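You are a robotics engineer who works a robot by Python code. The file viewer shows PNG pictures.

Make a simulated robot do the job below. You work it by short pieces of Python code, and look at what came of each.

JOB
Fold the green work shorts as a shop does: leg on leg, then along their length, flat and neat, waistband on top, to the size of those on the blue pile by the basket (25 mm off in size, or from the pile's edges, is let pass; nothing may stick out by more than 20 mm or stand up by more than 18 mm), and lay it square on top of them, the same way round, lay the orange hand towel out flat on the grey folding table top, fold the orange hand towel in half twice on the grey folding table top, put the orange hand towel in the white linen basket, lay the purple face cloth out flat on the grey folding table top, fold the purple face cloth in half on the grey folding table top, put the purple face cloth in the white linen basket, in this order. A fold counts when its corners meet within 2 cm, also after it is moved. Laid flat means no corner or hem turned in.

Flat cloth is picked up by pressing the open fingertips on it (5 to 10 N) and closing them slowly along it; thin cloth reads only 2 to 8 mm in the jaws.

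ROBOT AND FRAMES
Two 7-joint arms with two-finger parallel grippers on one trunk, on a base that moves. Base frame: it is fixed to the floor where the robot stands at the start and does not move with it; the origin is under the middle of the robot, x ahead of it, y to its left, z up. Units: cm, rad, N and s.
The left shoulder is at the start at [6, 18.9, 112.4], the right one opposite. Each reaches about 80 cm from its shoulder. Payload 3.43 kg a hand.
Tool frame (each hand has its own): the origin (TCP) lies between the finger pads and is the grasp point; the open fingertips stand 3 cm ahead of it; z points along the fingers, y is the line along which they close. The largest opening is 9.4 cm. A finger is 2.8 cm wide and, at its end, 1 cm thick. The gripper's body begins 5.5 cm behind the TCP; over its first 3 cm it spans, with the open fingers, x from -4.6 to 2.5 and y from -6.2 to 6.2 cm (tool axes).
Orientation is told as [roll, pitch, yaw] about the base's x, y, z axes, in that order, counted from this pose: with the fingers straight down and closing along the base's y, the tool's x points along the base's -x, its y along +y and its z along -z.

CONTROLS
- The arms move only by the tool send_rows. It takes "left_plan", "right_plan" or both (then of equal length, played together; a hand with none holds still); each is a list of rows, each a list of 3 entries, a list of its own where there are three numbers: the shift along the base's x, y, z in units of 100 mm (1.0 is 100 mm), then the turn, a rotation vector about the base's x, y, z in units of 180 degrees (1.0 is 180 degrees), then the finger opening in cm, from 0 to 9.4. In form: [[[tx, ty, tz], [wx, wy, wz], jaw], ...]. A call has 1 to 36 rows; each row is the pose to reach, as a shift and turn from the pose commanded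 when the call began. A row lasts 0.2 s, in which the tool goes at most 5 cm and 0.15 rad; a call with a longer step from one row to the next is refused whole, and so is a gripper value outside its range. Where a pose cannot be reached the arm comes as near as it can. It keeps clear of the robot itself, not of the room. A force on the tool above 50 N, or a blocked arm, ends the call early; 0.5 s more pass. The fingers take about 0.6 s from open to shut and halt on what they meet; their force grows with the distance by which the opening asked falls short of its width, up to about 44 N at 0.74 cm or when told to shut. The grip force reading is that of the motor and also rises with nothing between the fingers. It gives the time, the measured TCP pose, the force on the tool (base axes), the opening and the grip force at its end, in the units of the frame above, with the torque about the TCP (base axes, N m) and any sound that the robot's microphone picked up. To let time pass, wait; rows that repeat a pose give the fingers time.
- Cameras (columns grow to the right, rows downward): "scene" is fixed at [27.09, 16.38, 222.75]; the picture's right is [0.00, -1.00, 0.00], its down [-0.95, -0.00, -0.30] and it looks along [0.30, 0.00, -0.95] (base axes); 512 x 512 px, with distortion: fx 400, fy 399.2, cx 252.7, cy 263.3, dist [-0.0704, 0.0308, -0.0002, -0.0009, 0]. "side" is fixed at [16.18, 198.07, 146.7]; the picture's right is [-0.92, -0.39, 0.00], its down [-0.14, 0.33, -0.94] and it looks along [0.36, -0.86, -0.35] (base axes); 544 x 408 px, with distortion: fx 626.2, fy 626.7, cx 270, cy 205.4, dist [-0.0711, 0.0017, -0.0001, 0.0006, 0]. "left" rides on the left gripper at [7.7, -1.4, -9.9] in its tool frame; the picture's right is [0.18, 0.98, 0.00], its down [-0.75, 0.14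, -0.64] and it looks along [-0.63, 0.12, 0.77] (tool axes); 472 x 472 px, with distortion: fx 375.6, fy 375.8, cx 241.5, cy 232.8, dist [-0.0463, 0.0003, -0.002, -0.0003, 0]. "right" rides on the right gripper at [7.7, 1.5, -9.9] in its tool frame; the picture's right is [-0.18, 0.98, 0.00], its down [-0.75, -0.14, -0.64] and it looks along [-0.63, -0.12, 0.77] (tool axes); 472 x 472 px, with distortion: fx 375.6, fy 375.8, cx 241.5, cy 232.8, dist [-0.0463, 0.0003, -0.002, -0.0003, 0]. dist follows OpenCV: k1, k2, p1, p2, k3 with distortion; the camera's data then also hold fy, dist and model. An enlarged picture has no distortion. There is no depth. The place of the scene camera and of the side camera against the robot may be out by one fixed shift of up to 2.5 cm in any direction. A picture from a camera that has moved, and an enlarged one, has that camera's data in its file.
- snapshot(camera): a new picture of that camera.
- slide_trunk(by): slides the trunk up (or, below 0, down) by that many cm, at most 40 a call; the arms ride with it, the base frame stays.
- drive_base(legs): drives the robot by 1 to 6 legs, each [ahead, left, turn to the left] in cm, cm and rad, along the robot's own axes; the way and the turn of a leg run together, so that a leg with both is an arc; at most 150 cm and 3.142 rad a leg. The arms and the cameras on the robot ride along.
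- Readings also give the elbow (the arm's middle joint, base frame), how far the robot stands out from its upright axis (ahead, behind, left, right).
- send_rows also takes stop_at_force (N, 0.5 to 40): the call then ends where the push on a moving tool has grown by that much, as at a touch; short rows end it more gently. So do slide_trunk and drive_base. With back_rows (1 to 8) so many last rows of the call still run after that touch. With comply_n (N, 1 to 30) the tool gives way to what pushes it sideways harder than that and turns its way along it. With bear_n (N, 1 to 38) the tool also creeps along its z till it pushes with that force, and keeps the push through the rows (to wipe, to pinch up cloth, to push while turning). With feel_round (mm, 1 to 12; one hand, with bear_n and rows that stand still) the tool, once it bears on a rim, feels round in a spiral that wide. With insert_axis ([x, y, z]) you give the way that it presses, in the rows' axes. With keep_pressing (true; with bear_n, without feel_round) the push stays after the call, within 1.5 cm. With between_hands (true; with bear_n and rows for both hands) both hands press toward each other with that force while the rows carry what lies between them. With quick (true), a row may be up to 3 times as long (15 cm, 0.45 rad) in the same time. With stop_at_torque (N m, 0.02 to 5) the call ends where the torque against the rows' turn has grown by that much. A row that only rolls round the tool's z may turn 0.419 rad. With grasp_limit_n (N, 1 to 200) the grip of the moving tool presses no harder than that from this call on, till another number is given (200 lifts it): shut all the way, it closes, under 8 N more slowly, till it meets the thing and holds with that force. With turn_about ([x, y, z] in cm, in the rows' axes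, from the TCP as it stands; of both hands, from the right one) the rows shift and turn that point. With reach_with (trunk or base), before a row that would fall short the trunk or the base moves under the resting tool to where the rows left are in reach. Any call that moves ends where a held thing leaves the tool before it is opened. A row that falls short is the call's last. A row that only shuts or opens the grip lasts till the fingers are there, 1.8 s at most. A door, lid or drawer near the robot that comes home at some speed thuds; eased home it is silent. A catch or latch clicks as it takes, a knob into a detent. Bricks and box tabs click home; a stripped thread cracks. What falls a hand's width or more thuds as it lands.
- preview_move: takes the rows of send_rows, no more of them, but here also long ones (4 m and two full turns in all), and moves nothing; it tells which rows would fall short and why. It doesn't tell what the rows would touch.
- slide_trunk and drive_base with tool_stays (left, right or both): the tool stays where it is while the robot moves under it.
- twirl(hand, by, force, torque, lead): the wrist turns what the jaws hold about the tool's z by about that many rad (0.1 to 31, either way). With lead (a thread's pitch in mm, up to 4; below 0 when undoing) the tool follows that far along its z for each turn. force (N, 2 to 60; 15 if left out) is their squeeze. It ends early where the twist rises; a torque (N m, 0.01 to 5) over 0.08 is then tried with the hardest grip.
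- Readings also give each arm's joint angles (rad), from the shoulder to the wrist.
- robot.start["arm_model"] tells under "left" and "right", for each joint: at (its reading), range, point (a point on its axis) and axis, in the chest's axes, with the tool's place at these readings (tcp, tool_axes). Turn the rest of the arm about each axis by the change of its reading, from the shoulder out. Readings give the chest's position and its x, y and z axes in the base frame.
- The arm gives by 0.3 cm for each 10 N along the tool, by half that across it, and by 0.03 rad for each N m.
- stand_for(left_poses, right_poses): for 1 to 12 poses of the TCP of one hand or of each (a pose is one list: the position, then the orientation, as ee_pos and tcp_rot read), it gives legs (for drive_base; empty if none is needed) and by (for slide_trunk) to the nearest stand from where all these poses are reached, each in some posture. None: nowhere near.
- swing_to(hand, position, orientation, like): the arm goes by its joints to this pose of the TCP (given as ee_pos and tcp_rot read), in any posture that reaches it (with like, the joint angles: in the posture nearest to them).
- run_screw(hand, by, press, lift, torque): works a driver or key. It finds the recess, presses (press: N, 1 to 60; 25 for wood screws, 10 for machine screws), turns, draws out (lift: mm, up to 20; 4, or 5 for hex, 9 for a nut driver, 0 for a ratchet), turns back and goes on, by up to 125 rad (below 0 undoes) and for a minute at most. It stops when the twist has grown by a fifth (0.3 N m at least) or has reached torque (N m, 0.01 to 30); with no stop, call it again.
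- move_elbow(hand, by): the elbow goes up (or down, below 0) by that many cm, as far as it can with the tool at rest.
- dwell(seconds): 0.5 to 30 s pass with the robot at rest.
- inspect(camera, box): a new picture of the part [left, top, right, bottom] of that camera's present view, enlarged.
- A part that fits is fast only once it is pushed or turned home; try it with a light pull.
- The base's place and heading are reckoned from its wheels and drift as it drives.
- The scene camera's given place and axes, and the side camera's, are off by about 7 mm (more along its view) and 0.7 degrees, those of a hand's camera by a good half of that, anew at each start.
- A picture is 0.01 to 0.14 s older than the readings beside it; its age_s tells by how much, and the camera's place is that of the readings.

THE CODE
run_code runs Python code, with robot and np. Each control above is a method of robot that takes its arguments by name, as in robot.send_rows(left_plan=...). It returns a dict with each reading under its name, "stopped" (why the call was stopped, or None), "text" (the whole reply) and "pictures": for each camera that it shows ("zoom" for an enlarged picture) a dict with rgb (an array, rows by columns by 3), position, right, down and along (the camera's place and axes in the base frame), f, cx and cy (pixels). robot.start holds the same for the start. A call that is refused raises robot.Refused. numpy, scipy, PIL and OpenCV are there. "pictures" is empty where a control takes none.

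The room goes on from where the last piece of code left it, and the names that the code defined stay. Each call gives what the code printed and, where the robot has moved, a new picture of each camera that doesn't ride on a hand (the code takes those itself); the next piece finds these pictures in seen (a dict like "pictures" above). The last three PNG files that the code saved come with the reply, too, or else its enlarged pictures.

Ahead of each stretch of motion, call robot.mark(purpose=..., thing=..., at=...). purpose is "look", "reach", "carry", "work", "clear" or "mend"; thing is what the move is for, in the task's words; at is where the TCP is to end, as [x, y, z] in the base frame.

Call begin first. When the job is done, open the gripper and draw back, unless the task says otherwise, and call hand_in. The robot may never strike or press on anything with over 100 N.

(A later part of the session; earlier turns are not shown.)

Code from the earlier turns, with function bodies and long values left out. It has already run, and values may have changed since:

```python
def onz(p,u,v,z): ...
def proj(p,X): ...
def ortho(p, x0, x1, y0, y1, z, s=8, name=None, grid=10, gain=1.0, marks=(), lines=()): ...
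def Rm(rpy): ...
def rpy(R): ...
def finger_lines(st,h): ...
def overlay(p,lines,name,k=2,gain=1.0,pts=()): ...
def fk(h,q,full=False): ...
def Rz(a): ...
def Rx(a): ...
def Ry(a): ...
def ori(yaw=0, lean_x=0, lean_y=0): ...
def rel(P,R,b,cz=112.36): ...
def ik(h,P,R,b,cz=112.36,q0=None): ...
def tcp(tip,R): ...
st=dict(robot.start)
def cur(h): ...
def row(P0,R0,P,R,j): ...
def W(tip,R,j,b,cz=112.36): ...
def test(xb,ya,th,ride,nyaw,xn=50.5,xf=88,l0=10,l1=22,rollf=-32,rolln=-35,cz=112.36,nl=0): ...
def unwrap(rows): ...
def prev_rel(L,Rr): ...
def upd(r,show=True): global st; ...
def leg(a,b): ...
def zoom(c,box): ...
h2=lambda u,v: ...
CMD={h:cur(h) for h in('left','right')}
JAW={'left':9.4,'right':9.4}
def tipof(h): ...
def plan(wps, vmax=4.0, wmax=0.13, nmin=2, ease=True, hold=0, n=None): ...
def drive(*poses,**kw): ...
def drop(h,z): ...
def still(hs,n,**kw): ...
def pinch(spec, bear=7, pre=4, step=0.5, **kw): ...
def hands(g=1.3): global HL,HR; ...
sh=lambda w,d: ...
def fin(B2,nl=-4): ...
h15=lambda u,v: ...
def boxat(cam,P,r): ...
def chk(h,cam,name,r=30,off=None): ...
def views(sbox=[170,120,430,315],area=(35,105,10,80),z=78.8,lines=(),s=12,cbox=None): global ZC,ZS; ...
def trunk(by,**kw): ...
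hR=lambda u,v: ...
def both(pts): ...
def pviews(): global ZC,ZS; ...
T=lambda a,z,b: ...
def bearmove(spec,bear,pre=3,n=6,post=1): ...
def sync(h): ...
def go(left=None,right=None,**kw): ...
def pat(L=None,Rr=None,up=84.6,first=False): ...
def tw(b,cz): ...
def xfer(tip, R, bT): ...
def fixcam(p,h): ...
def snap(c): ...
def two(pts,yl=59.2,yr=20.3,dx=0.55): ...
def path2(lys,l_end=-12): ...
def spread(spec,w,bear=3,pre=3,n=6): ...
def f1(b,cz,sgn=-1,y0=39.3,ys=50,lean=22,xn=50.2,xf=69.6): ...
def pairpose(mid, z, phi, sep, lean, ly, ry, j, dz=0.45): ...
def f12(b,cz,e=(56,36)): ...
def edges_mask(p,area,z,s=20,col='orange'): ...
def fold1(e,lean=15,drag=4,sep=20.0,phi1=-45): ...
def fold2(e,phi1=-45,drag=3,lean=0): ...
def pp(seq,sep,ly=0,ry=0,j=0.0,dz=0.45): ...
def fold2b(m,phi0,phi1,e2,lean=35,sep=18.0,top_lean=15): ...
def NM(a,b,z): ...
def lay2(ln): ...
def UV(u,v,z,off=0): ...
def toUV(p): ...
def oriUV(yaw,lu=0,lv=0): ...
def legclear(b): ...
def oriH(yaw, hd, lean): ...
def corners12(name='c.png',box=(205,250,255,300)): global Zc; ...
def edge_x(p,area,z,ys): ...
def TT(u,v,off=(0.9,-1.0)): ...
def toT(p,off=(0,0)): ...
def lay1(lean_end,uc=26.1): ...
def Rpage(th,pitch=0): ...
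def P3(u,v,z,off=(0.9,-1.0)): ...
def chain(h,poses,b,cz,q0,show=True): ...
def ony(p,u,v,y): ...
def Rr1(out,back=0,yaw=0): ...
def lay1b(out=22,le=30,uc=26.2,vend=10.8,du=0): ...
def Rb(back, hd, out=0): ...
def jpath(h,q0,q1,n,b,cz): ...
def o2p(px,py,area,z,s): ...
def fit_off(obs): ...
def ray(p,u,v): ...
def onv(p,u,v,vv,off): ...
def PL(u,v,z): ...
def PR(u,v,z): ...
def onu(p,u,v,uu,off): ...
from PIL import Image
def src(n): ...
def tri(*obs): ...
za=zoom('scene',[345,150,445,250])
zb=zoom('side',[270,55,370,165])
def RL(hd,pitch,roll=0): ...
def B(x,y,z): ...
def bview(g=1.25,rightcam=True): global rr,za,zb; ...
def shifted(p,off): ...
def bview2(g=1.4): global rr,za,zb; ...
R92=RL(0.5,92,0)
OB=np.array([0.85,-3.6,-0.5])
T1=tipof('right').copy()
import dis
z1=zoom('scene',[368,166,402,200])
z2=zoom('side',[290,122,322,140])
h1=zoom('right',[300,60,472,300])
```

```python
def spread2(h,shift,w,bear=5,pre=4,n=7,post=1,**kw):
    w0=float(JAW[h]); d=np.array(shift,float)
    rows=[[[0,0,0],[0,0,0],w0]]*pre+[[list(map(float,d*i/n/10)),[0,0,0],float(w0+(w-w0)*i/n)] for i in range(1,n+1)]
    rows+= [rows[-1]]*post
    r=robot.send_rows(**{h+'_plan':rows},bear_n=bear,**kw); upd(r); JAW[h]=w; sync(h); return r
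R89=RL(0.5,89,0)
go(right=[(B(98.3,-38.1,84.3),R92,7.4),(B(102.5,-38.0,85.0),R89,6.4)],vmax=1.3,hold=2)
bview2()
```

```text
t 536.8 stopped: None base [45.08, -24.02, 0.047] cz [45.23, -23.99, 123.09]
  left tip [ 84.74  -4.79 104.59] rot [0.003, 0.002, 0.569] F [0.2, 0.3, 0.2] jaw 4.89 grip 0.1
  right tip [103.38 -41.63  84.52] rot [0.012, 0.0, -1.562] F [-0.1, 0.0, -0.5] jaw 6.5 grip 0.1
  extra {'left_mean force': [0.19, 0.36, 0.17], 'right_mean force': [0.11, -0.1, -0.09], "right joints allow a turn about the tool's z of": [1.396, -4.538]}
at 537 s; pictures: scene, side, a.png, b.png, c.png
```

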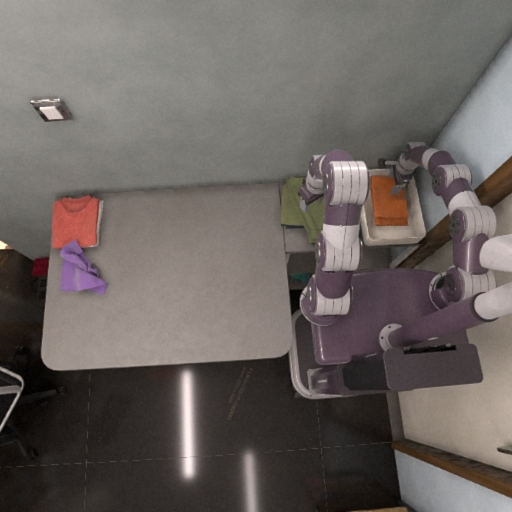

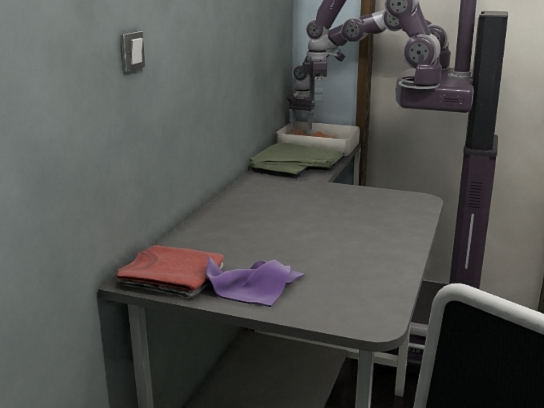

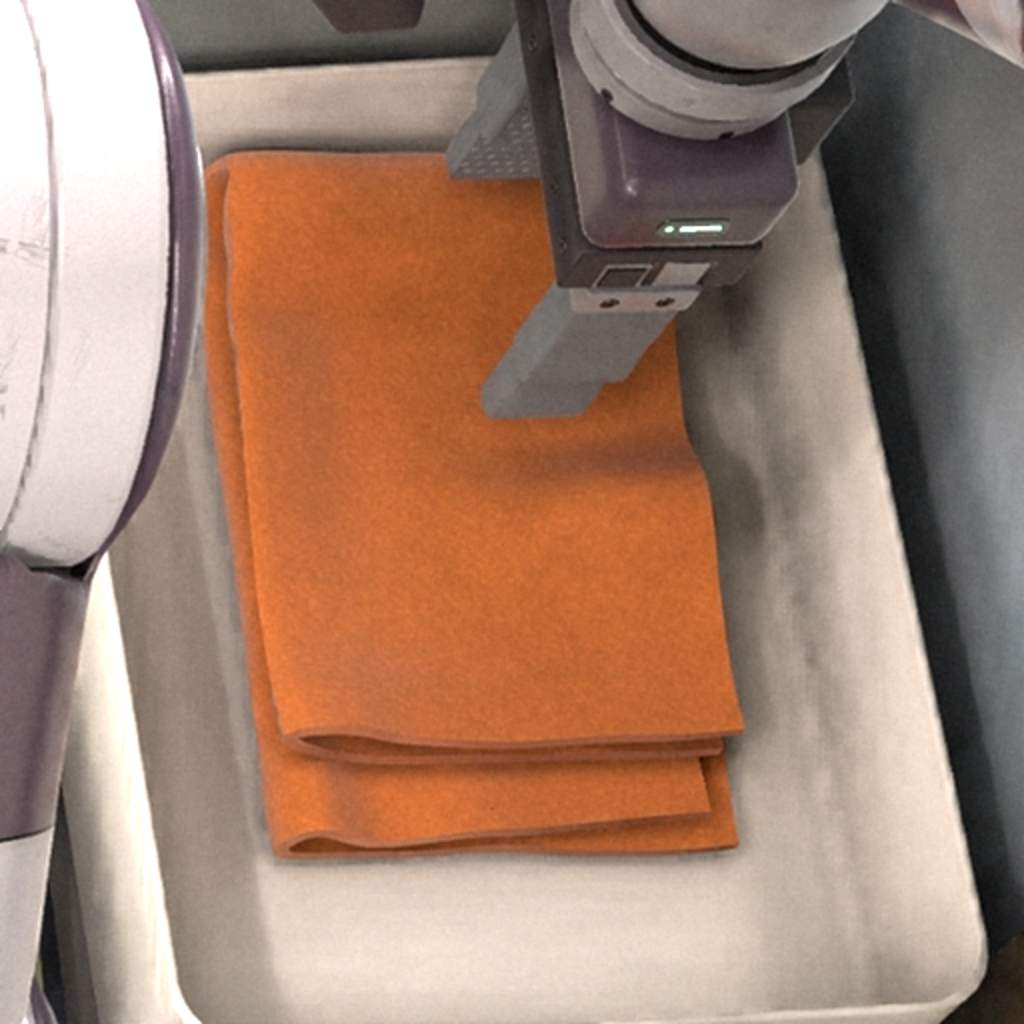

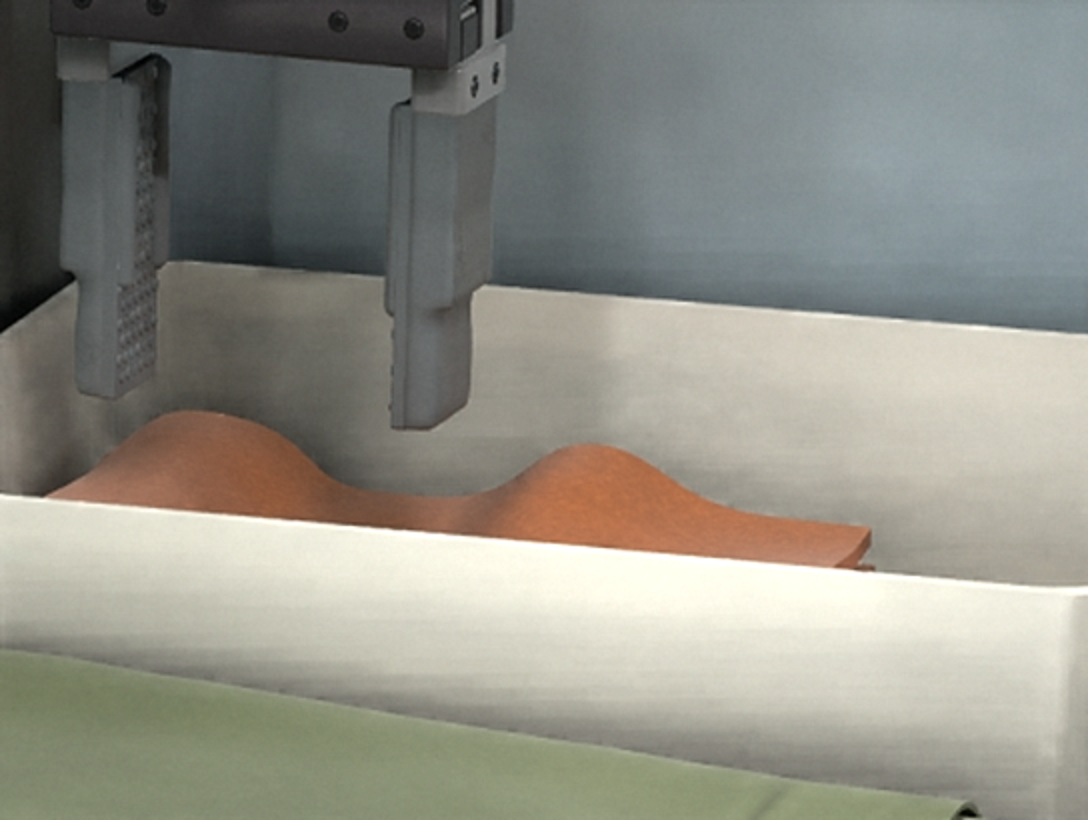

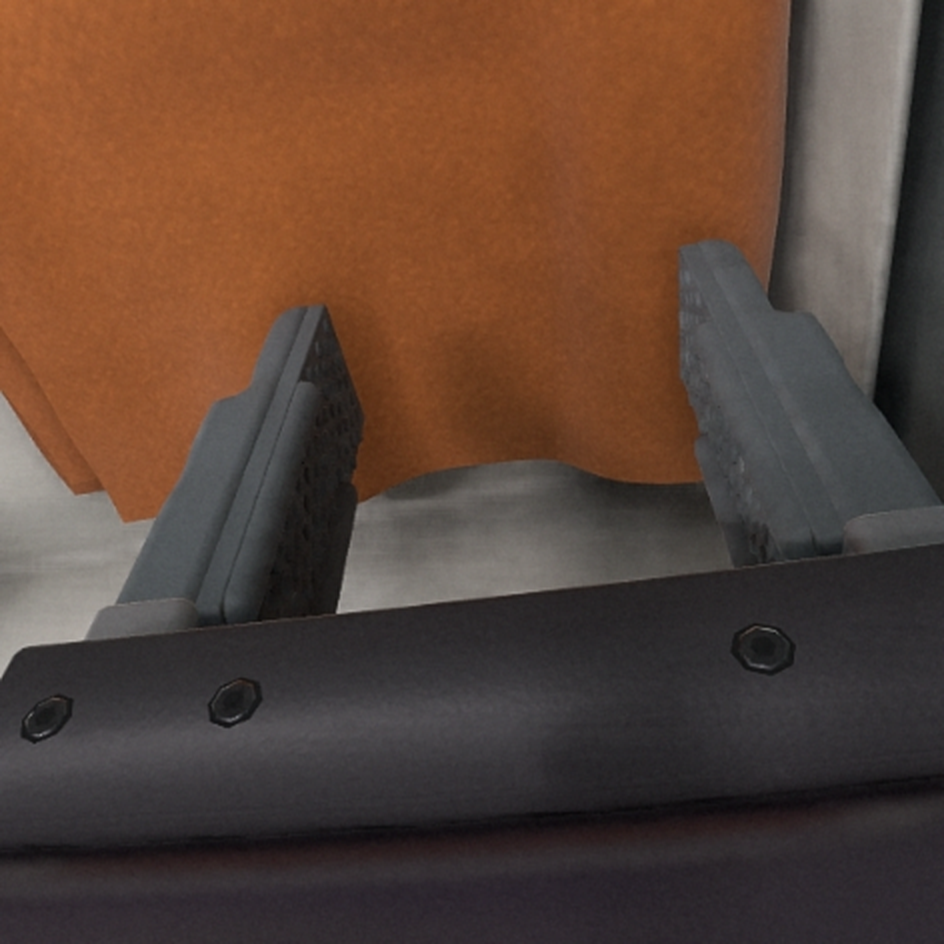

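```python
R91=RL(0.5,91.5,0)
go(right=[(B(102.8,-38.0,83.3),R89,6.5),(B(102.7,-38.0,82.25),R89,6.5),(B(100.2,-38.0,82.2),R91,6.5)],vmax=0.6)
spread2('right',(-1.4,0,0),9.3,bear=6,pre=7,n=8,keep_pressing=True)
print(st['right_wrist_torque'])
bview2()
```

```text
t 539.3 stopped: None base [45.08, -24.02, 0.047] cz [45.22, -23.99, 123.09]
  left tip [ 84.74  -4.79 104.59] rot [0.003, 0.002, 0.569] F [0.2, 0.6, 0.3] jaw 4.89 grip 0.0
  right tip [101.02 -41.6   81.65] rot [-0.026, 0.002, -1.562] F [0.3, -0.5, 0.2] jaw 6.5 grip 0.1
  extra {"right joints allow a turn about the tool's z of": [1.396, -4.538]}
t 542.7 stopped: None base [45.08, -24.02, 0.047] cz [45.2, -23.98, 123.09]
  left tip [ 84.74  -4.78 104.57] rot [0.003, 0.002, 0.569] F [0.3, 0.3, -0.1] jaw 4.89 grip 0.1
  right tip [ 99.8  -41.6   80.53] rot [-0.021, -0.004, -1.562] F [2.0, -0.3, 5.0] jaw 9.33 grip 0.6
  extra {'right_still pressing with': 6, "right joints allow a turn about the tool's z of": [1.396, -4.538]}
[0.01, -0.21, -0.01]
at 543 s; pictures: scene, side, a.png, b.png, c.png
```

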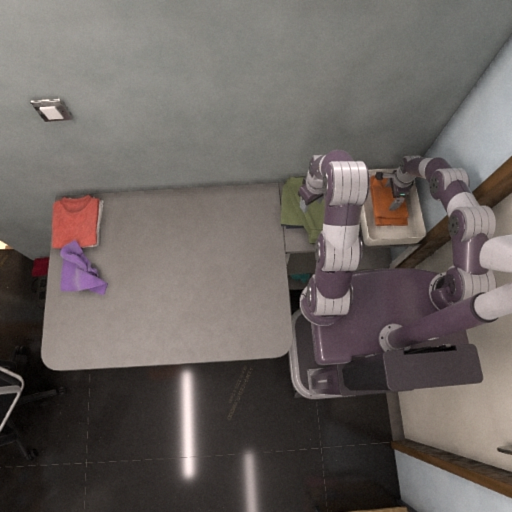

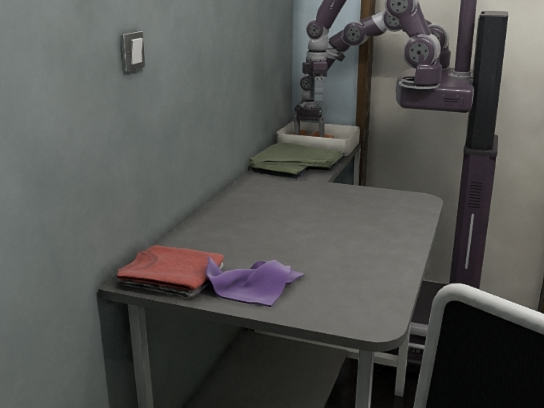

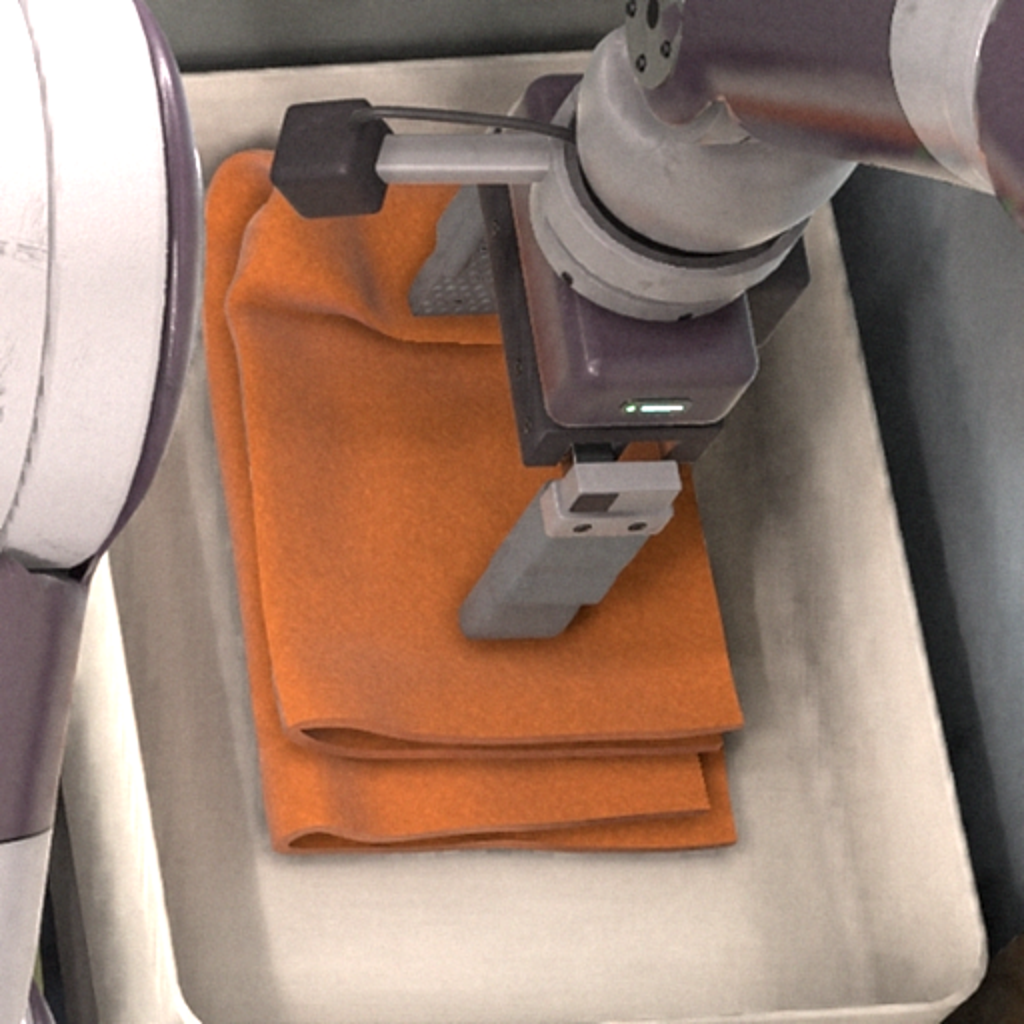

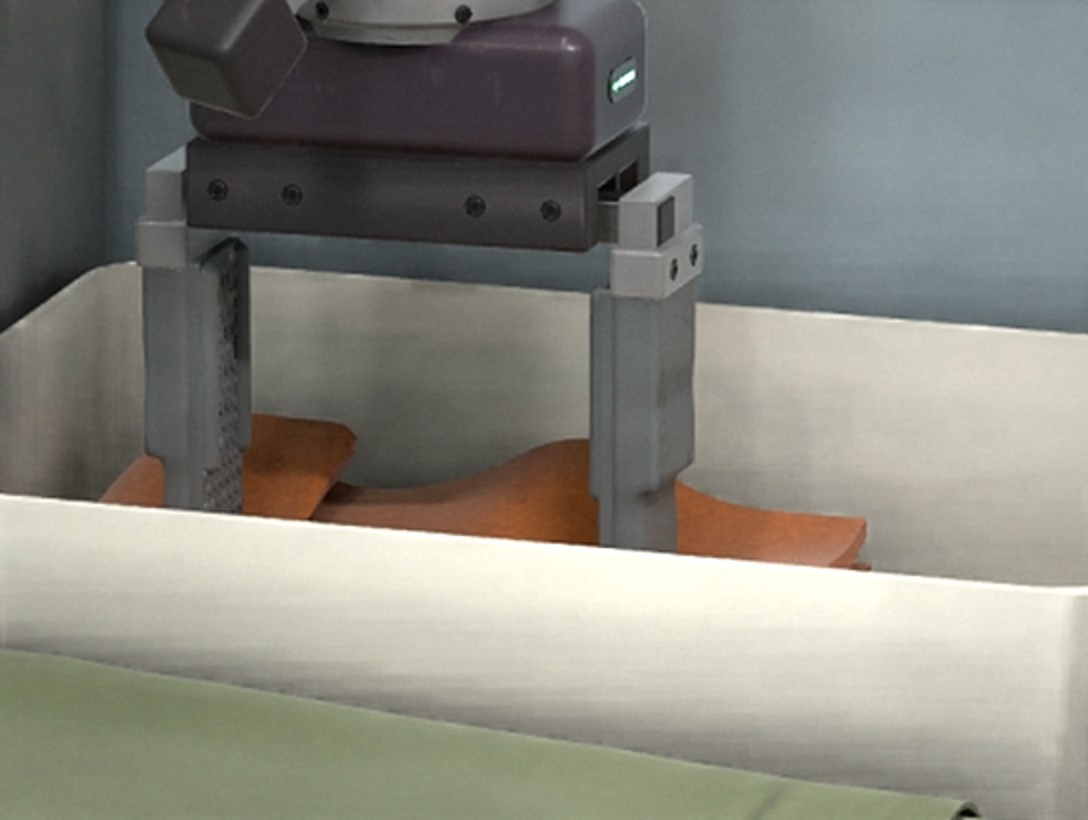

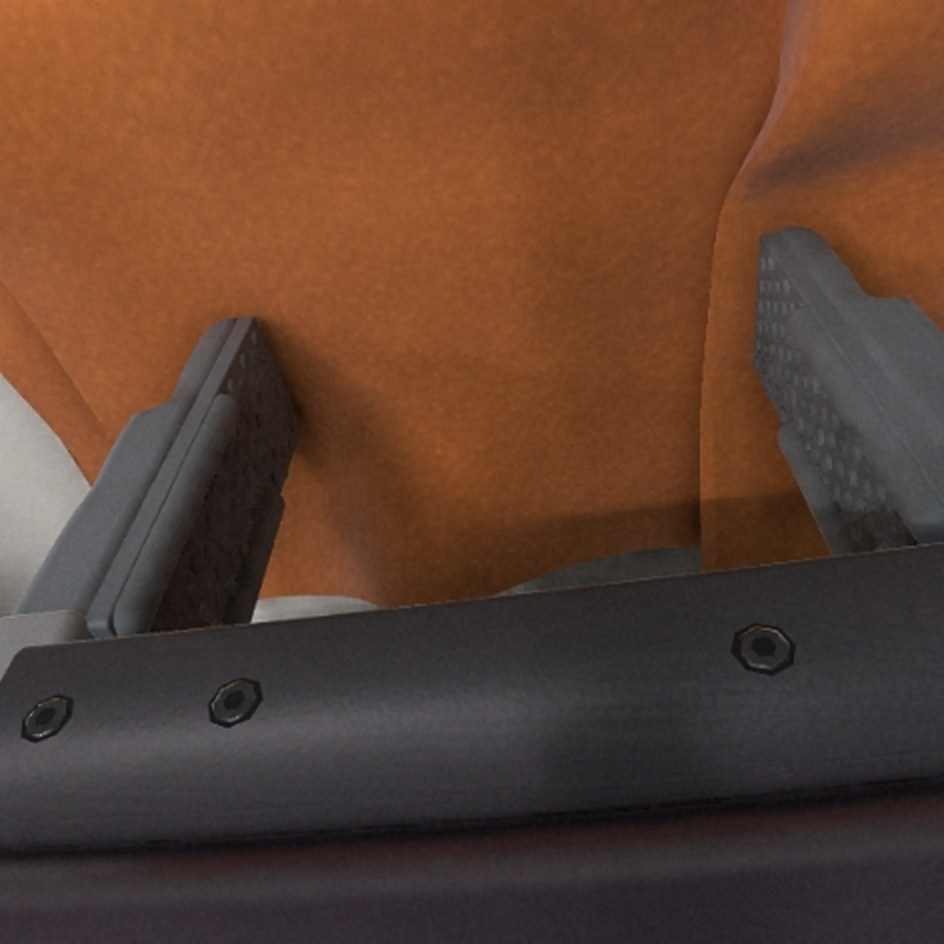

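```python
R90=RL(0.5,90,0)
robot.mark(purpose='mend',thing='orange hand towel',at=list(tcp(B(92,-38.4,80.9),R90)))
go(right=[(B(98.8,-38.0,84.2),R91,9.0),(B(95.5,-38.3,84.6),R90,6.5)],vmax=1.6)
hA=shifted(fixcam(snap('right'),'right'),OB) if True else None
go(right=[(B(91.9,-38.4,83.4),R90,4.6)],vmax=1.6,hold=2)
hB=shifted(fixcam(snap('right'),'right'),OB)
bview2()
Image.fromarray(hA['rgb']).resize((944,944),Image.LANCZOS).save('b.png')
```

```text
t 544.3 stopped: None base [45.08, -24.02, 0.047] cz [45.2, -23.99, 123.09]
  left tip [ 84.75  -4.78 104.58] rot [0.004, 0.002, 0.571] F [0.4, 0.5, -0.1] jaw 4.89 grip 0.1
  right tip [ 96.17 -41.97  84.03] rot [-0.009, 0.004, -1.56] F [0.1, -0.1, -0.4] jaw 6.53 grip 0.0
  extra {"right joints allow a turn about the tool's z of": [1.396, -4.538]}
t 545.4 stopped: None base [45.08, -24.02, 0.047] cz [45.21, -23.99, 123.09]
  left tip [ 84.76  -4.79 104.58] rot [0.003, 0.002, 0.569] F [0.2, 0.3, -0.1] jaw 4.89 grip 0.1
  right tip [ 92.64 -42.04  82.84] rot [-0.01, 0.004, -1.56] F [0.3, -0.2, 0.1] jaw 4.63 grip 0.0
  extra {'left_mean force': [0.19, 0.46, 0.09], 'right_mean force': [0.13, -0.29, 0.11], "right joints allow a turn about the tool's z of": [1.396, -4.538]}
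at 545 s; pictures: scene, side, a.png, c.png, b.png
```

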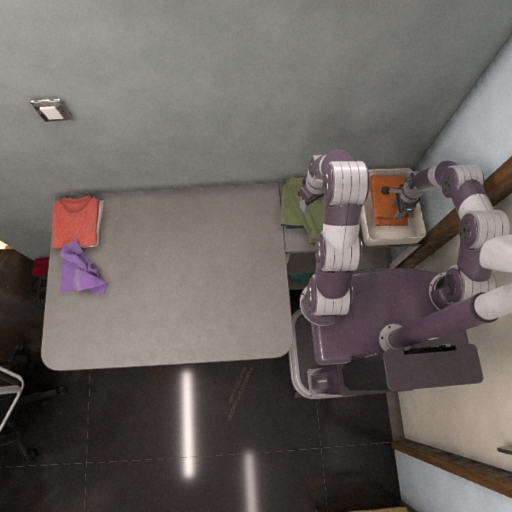

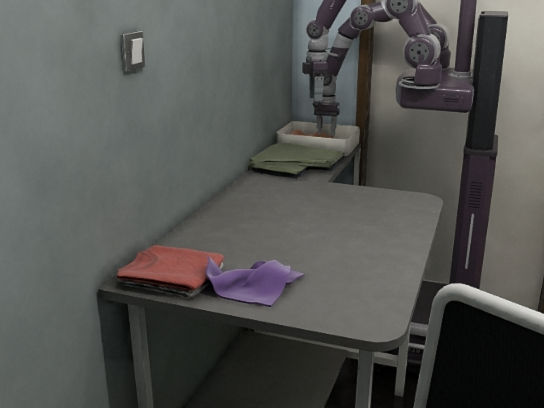

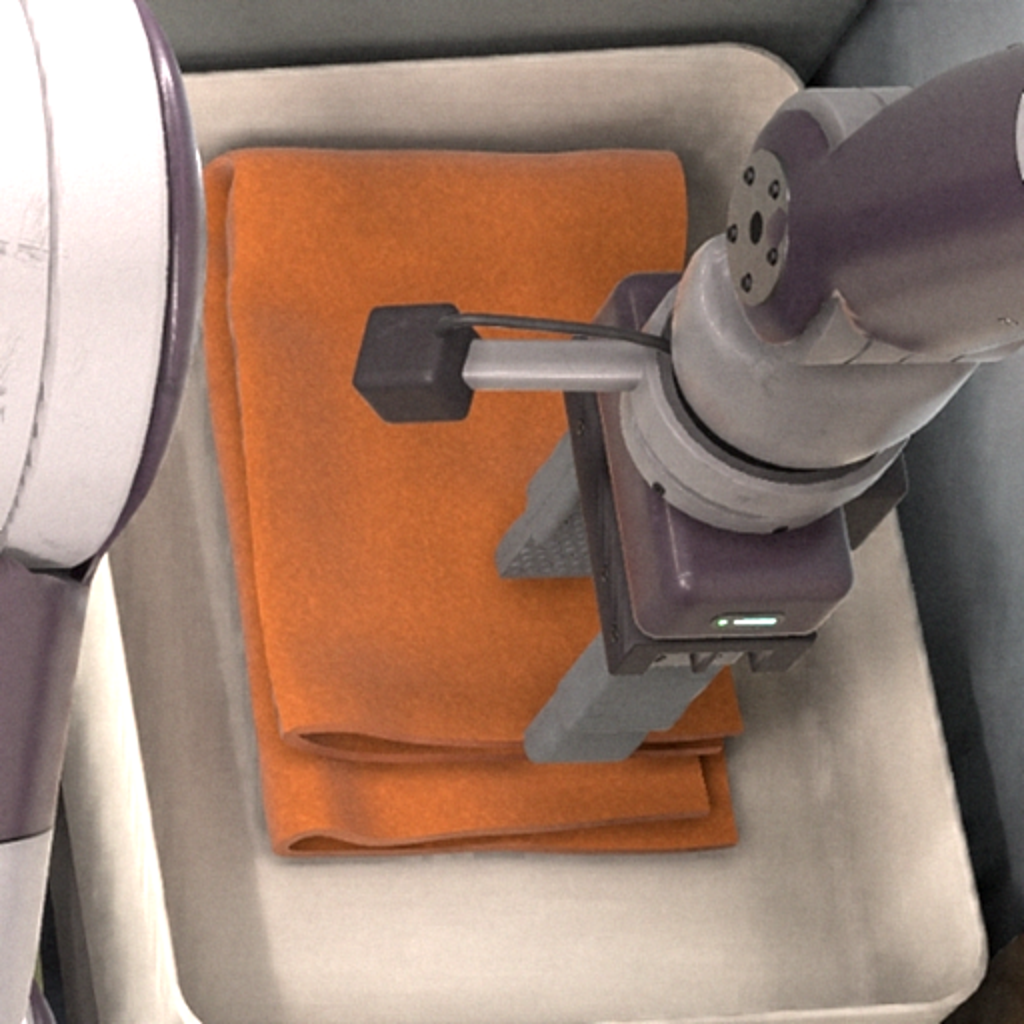

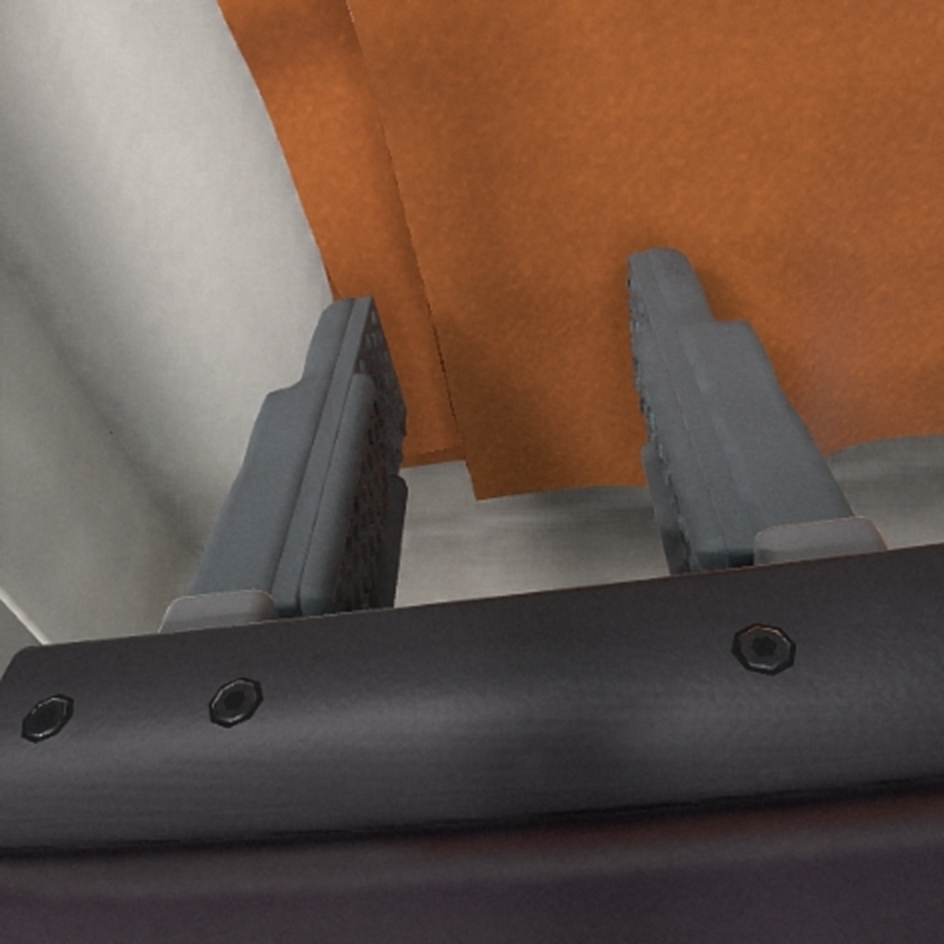

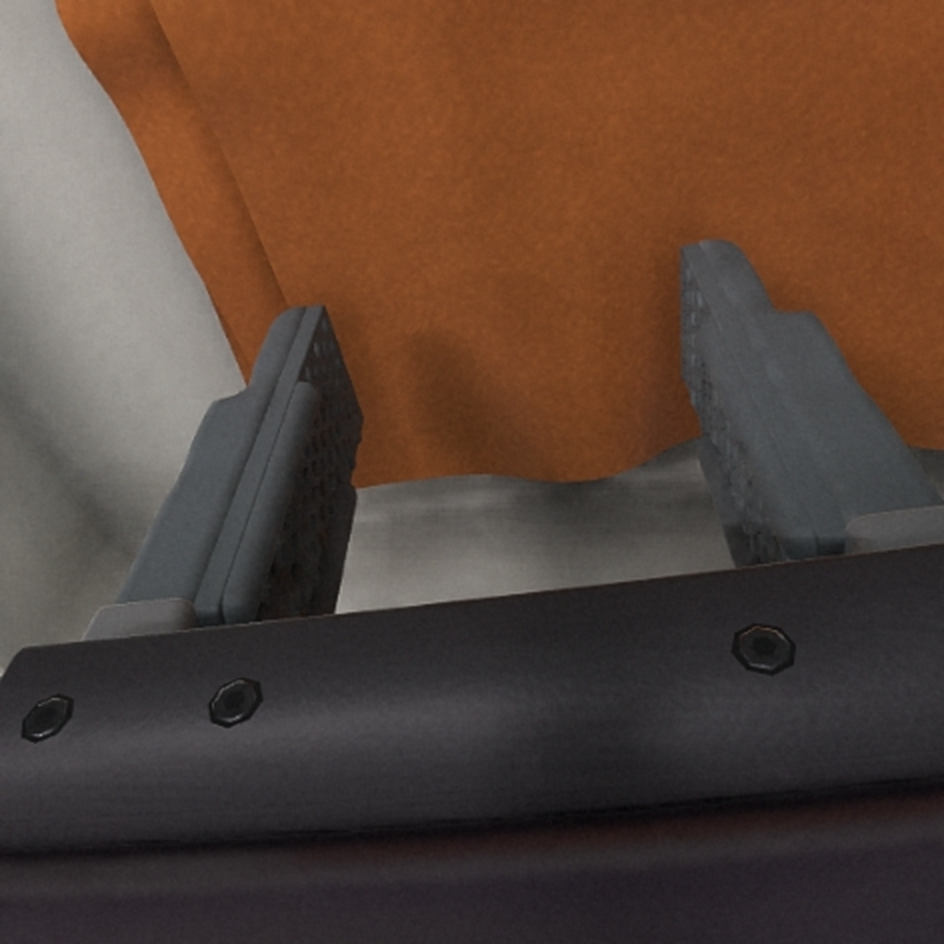

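```python
import cv2
from scipy import ndimage as ndi
def warp(p,xs,ys,z):
    X,Y=np.meshgrid(xs,ys,indexing='ij')
    P=np.stack([X,Y,np.full_like(X,z)],-1).reshape(-1,3)
    d=P-np.array(p['position']); c=d@np.array(p['along']); a=d@np.array(p['right'])/c; b=d@np.array(p['down'])/c
    if p.get('dist') is not None:
        k1,k2,p1,p2,k3=p['dist']; r2=a*a+b*b; f=1+k1*r2+k2*r2*r2+k3*r2**3
        a,b=a*f+2*p1*a*b+p2*(r2+2*a*a), b*f+p1*(r2+2*b*b)+2*p2*a*b
    u=(p['cx']+p['f']*a).reshape(X.shape).astype(np.float32); v=(p['cy']+p.get('fy',p['f'])*b).reshape(X.shape).astype(np.float32)
    return cv2.remap(p['rgb'][...,0].astype(np.float32),u,v,cv2.INTER_LINEAR)
def sweep(p,q,x0,x1,y0,y1,zs):
    xs=np.arange(x0-.6,x1+.6,0.04); ys=np.arange(y0-.6,y1+.6,0.04); out=[]
    for z in zs:
        A=warp(p,xs,ys,z); Bq=warp(q,xs,ys,z)
        A=(ndi.gaussian_filter(A,1)-ndi.gaussian_filter(A,6))[15:-15,15:-15]; Bq=(ndi.gaussian_filter(Bq,1)-ndi.gaussian_filter(Bq,6))[15:-15,15:-15]
        out.append(np.corrcoef(A.ravel(),Bq.ravel())[0,1])
    i=int(np.argmax(out)); return round(float(zs[i]),2),round(out[i],2)
zs=np.arange(78.5,84,0.04)
print(hA.keys())
for y in (-33,-35,-37):
    print(y,[ (x,sweep(hA,hB,x-.35,x+.35,y-.8,y+.8,zs)) for x in (88.6,91,92.5,94)])
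for y in (-39,-41): print(y,[ (x,sweep(hA,hB,x-.35,x+.35,y-.8,y+.8,zs)) for x in (93.3,)])
for (u,v) in [(355,25),(385,140),(415,265),(440,350),(478,499)]: print('L4 edge',onz(hB,u/2,v/2,81.7))
for (u,v) in [(240,50),(290,175),(325,270)]: print('L1 edge',onz(hB,u/2,v/2,80.2))
# edge heights from the two views
for (u,v) in [(355,25),(385,140),(405,220)]:
    print([ (z,(np.array(proj(hA,onz(hB,u/2,v/2,z)))*2).round(0)) for z in (81,81.5,82,82.5)])
print('fingers',tri((za,501/2,578/2),(zb,0,0)) if False else '', onz(za,501/2,578/2,83.35),onz(za,535/2,762/2,83.35),tipof('right')-OB)
overlay(zb,finger_lines(st,'right'),'b.png',k=2,gain=1.6)
```

```text
dict_keys(['position', 'right', 'down', 'along', 'f', 'cx', 'cy', 'fy', 'dist', 'model', 'age_s', 'rgb'])
-33 [(88.6, (83.26, np.float64(0.09))), (91, (83.98, np.float64(0.06))), (92.5, (78.5, np.float64(-0.16))), (94, (81.82, np.float64(-0.17)))]
-35 [(88.6, (80.9, np.float64(0.43))), (91, (82.02, np.float64(0.82))), (92.5, (81.74, np.float64(0.86))), (94, (81.54, np.float64(0.88)))]
-37 [(88.6, (83.5, np.float64(0.51))), (91, (81.7, np.float64(0.75))), (92.5, (81.54, np.float64(0.84))), (94, (81.46, np.float64(0.79)))]
-39 [(93.3, (81.58, np.float64(0.67)))]
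-41 [(93.3, (81.9, np.float64(0.68)))]
L4 edge [ 89.47 -32.89  81.7 ]
L4 edge [ 89.49 -34.84  81.7 ]
L4 edge [ 89.47 -37.41  81.7 ]
L4 edge [ 89.56 -39.54  81.7 ]
L4 edge [ 89.6  -44.24  81.7 ]
L1 edge [ 86.84 -33.12  80.2 ]
L1 edge [ 87.   -35.59  80.2 ]
L1 edge [ 87.07 -37.84  80.2 ]
[(81, array([199.,  60.])), (81.5, array([194.,  61.])), (82, array([190.,  61.])), (82.5, array([184.,  62.]))]
[(81, array([237., 159.])), (81.5, array([232., 159.])), (82, array([228., 160.])), (82.5, array([223., 161.]))]
[(81, array([263., 230.])), (81.5, array([259., 230.])), (82, array([254., 231.])), (82.5, array([249., 231.]))]
fingers  [ 94.76 -37.16  83.35] [ 89.17 -37.52  83.35] [ 91.79 -38.44  83.34]
at 545 s; pictures: b.png
```

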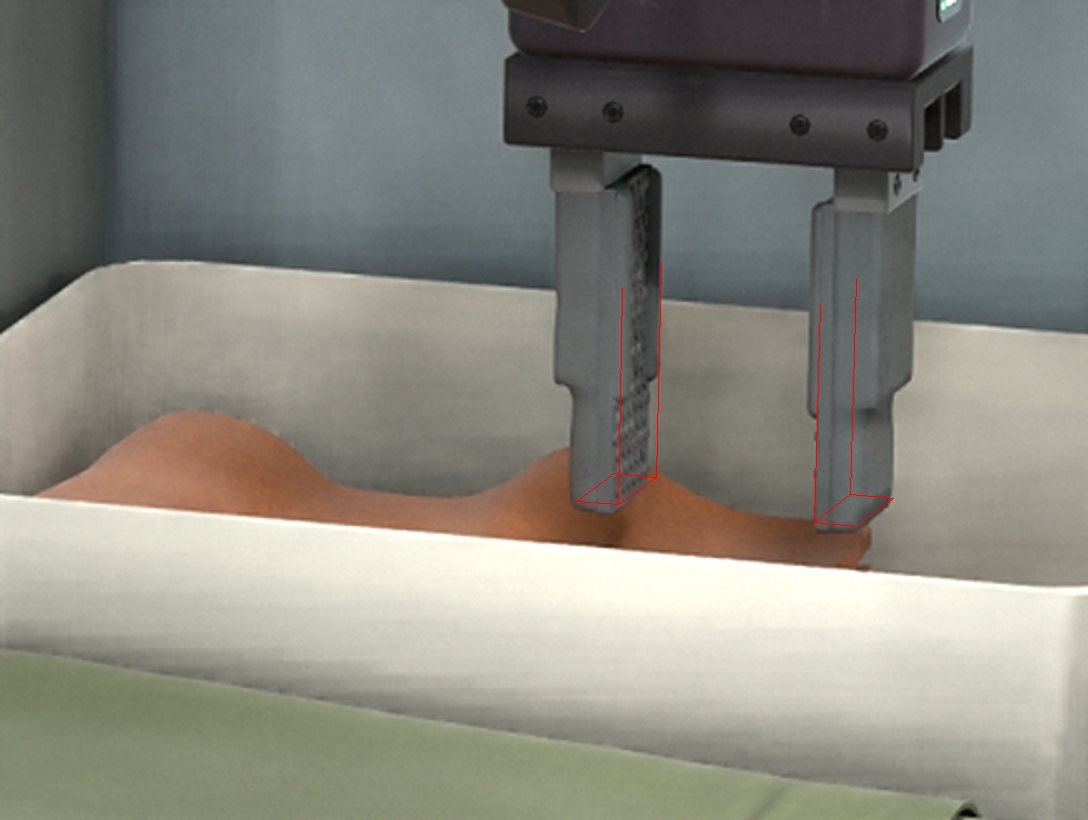

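```python
for (u,v) in [(372,298),(403,415),(629,256),(640,380)]: print(onz(hB,u/2,v/2,83.34))
h1=shifted(fixcam(zoom('right',[130,60,290,260]),'right'),OB)
print(h1['rgb'].shape)
stc=dict(st)
L=[np.array(l)-OB for l in finger_lines(st,'right')]
L2=[l+np.array([0,0,-2.5]) for l in L]
overlay(h1,L+L2,'a.png',k=2,gain=1.7)
z1=zoom('scene',[384,208,410,230]); overlay(z1,[],'b.png',k=2,gain=1.5)
```

```text
[ 88.79 -37.22  83.34]
[ 88.71 -40.06  83.34]
[ 93.77 -37.19  83.34]
[ 93.85 -40.    83.34]
(472, 472, 3)
at 545 s; pictures: a.png, b.png
```

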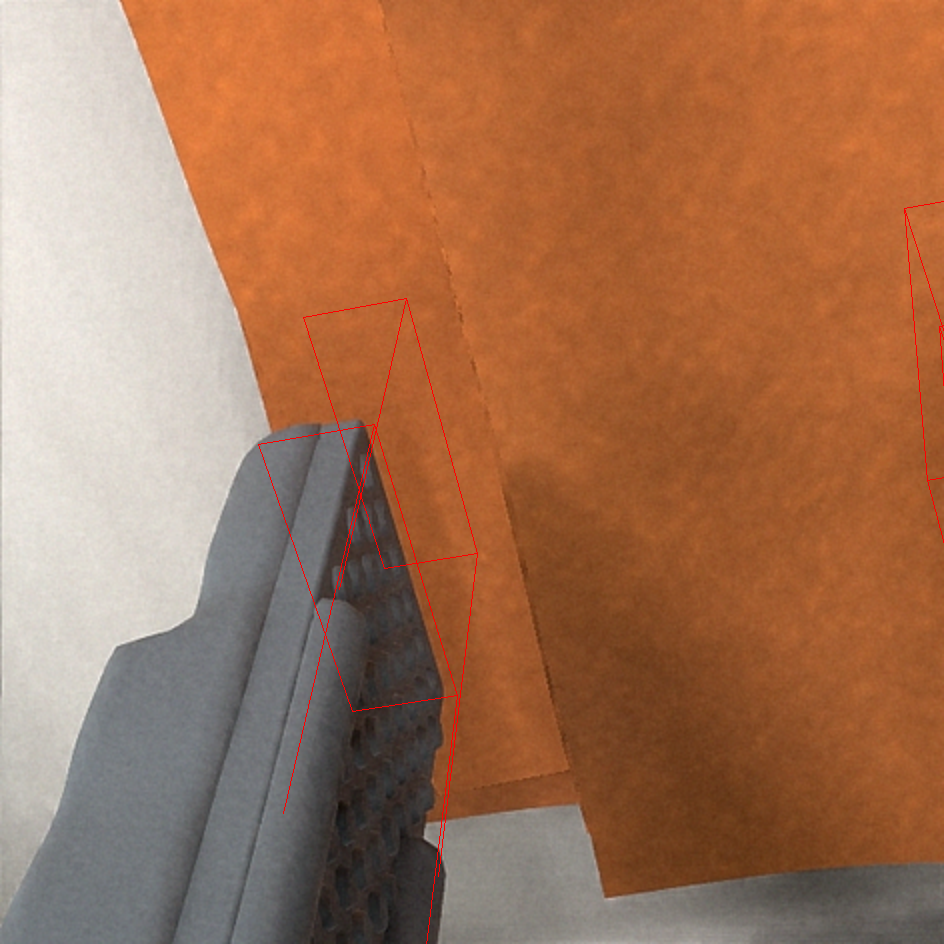

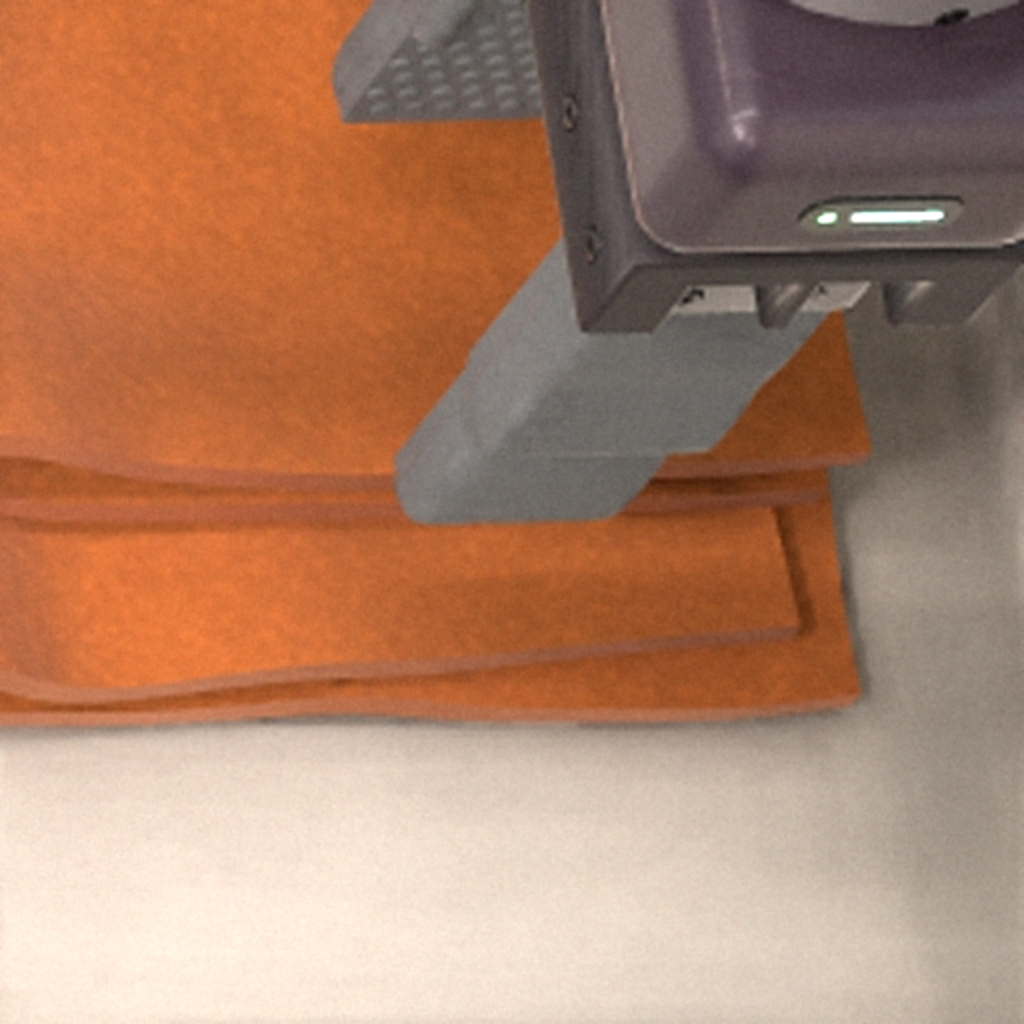

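```python
raw=snap('right')
for p in (raw,fixcam(raw,'right'),hB,hA,h1): print(np.array(p['position']),np.array(p['along']),p['f'],p['cx'],p['cy'])
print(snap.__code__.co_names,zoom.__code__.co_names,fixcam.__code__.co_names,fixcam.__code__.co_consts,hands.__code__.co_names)
L=finger_lines(st,'right'); print(np.array(L[0]))
for p in (raw,fixcam(raw,'right')):
    print(onz(p,372/2,298/2,82.84),onz(p,629/2,256/2,82.84))
```

```text
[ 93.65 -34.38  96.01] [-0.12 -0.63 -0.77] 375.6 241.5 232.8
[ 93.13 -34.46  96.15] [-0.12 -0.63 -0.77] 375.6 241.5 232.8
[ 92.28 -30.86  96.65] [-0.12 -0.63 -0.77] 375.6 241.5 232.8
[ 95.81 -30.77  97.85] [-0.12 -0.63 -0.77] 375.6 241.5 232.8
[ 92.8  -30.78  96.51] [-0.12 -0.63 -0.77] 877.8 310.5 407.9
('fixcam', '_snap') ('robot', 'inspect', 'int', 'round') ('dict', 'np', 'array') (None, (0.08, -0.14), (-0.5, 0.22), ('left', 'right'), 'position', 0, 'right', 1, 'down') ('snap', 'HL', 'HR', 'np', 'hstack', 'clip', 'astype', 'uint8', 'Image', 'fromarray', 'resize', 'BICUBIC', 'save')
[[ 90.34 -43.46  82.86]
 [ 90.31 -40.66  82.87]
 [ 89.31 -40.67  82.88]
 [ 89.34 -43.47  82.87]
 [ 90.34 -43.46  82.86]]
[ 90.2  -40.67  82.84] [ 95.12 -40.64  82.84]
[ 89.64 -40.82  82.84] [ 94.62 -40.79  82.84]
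at 545 s; pictures: none, as the robot has not moved
```

```python
R88=RL(0.5,88.5,0)
P0=np.array([92.85,-42.1,80.33])
go(right=[(P0,R88,4.6)],vmax=0.7)
go(right=[(P0+[0.8,0,-0.02],R88,3.0)],n=6,ease=False,hold=1)
def eview():
    global z1,z2,h1
    z1=zoom('scene',[372,196,412,232]); overlay(z1,[],'a.png',k=2,gain=1.5)
    z2=zoom('side',[286,112,346,147]); overlay(z2,[],'b.png',k=2,gain=1.7)
    h1=snap('right'); overlay(h1,[],'c.png',k=2,gain=1.5)
eview()
```

```text
t 546.7 stopped: None base [45.08, -24.02, 0.047] cz [45.19, -23.99, 123.1]
  left tip [ 84.73  -4.79 104.59] rot [0.003, 0.002, 0.569] F [-0.1, 0.5, 0.2] jaw 4.89 grip 0.2
  right tip [ 92.72 -42.14  80.31] rot [0.017, 0.003, -1.56] F [0.4, -0.5, 1.5] jaw 4.63 grip 0.1
  extra {"right joints allow a turn about the tool's z of": [1.396, -4.538]}
t 548.4 stopped: None base [45.08, -24.02, 0.047] cz [45.17, -23.99, 123.09]
  left tip [ 84.73  -4.78 104.59] rot [0.003, 0.002, 0.571] F [0.3, 0.5, 0.0] jaw 4.89 grip 0.1
  right tip [ 93.49 -42.15  80.33] rot [0.016, 0.003, -1.56] F [-0.6, -0.3, 1.5] jaw 2.86 grip 0.1
  extra {"right joints allow a turn about the tool's z of": [1.396, -4.538]}
at 548 s; pictures: scene, side, a.png, b.png, c.png
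```

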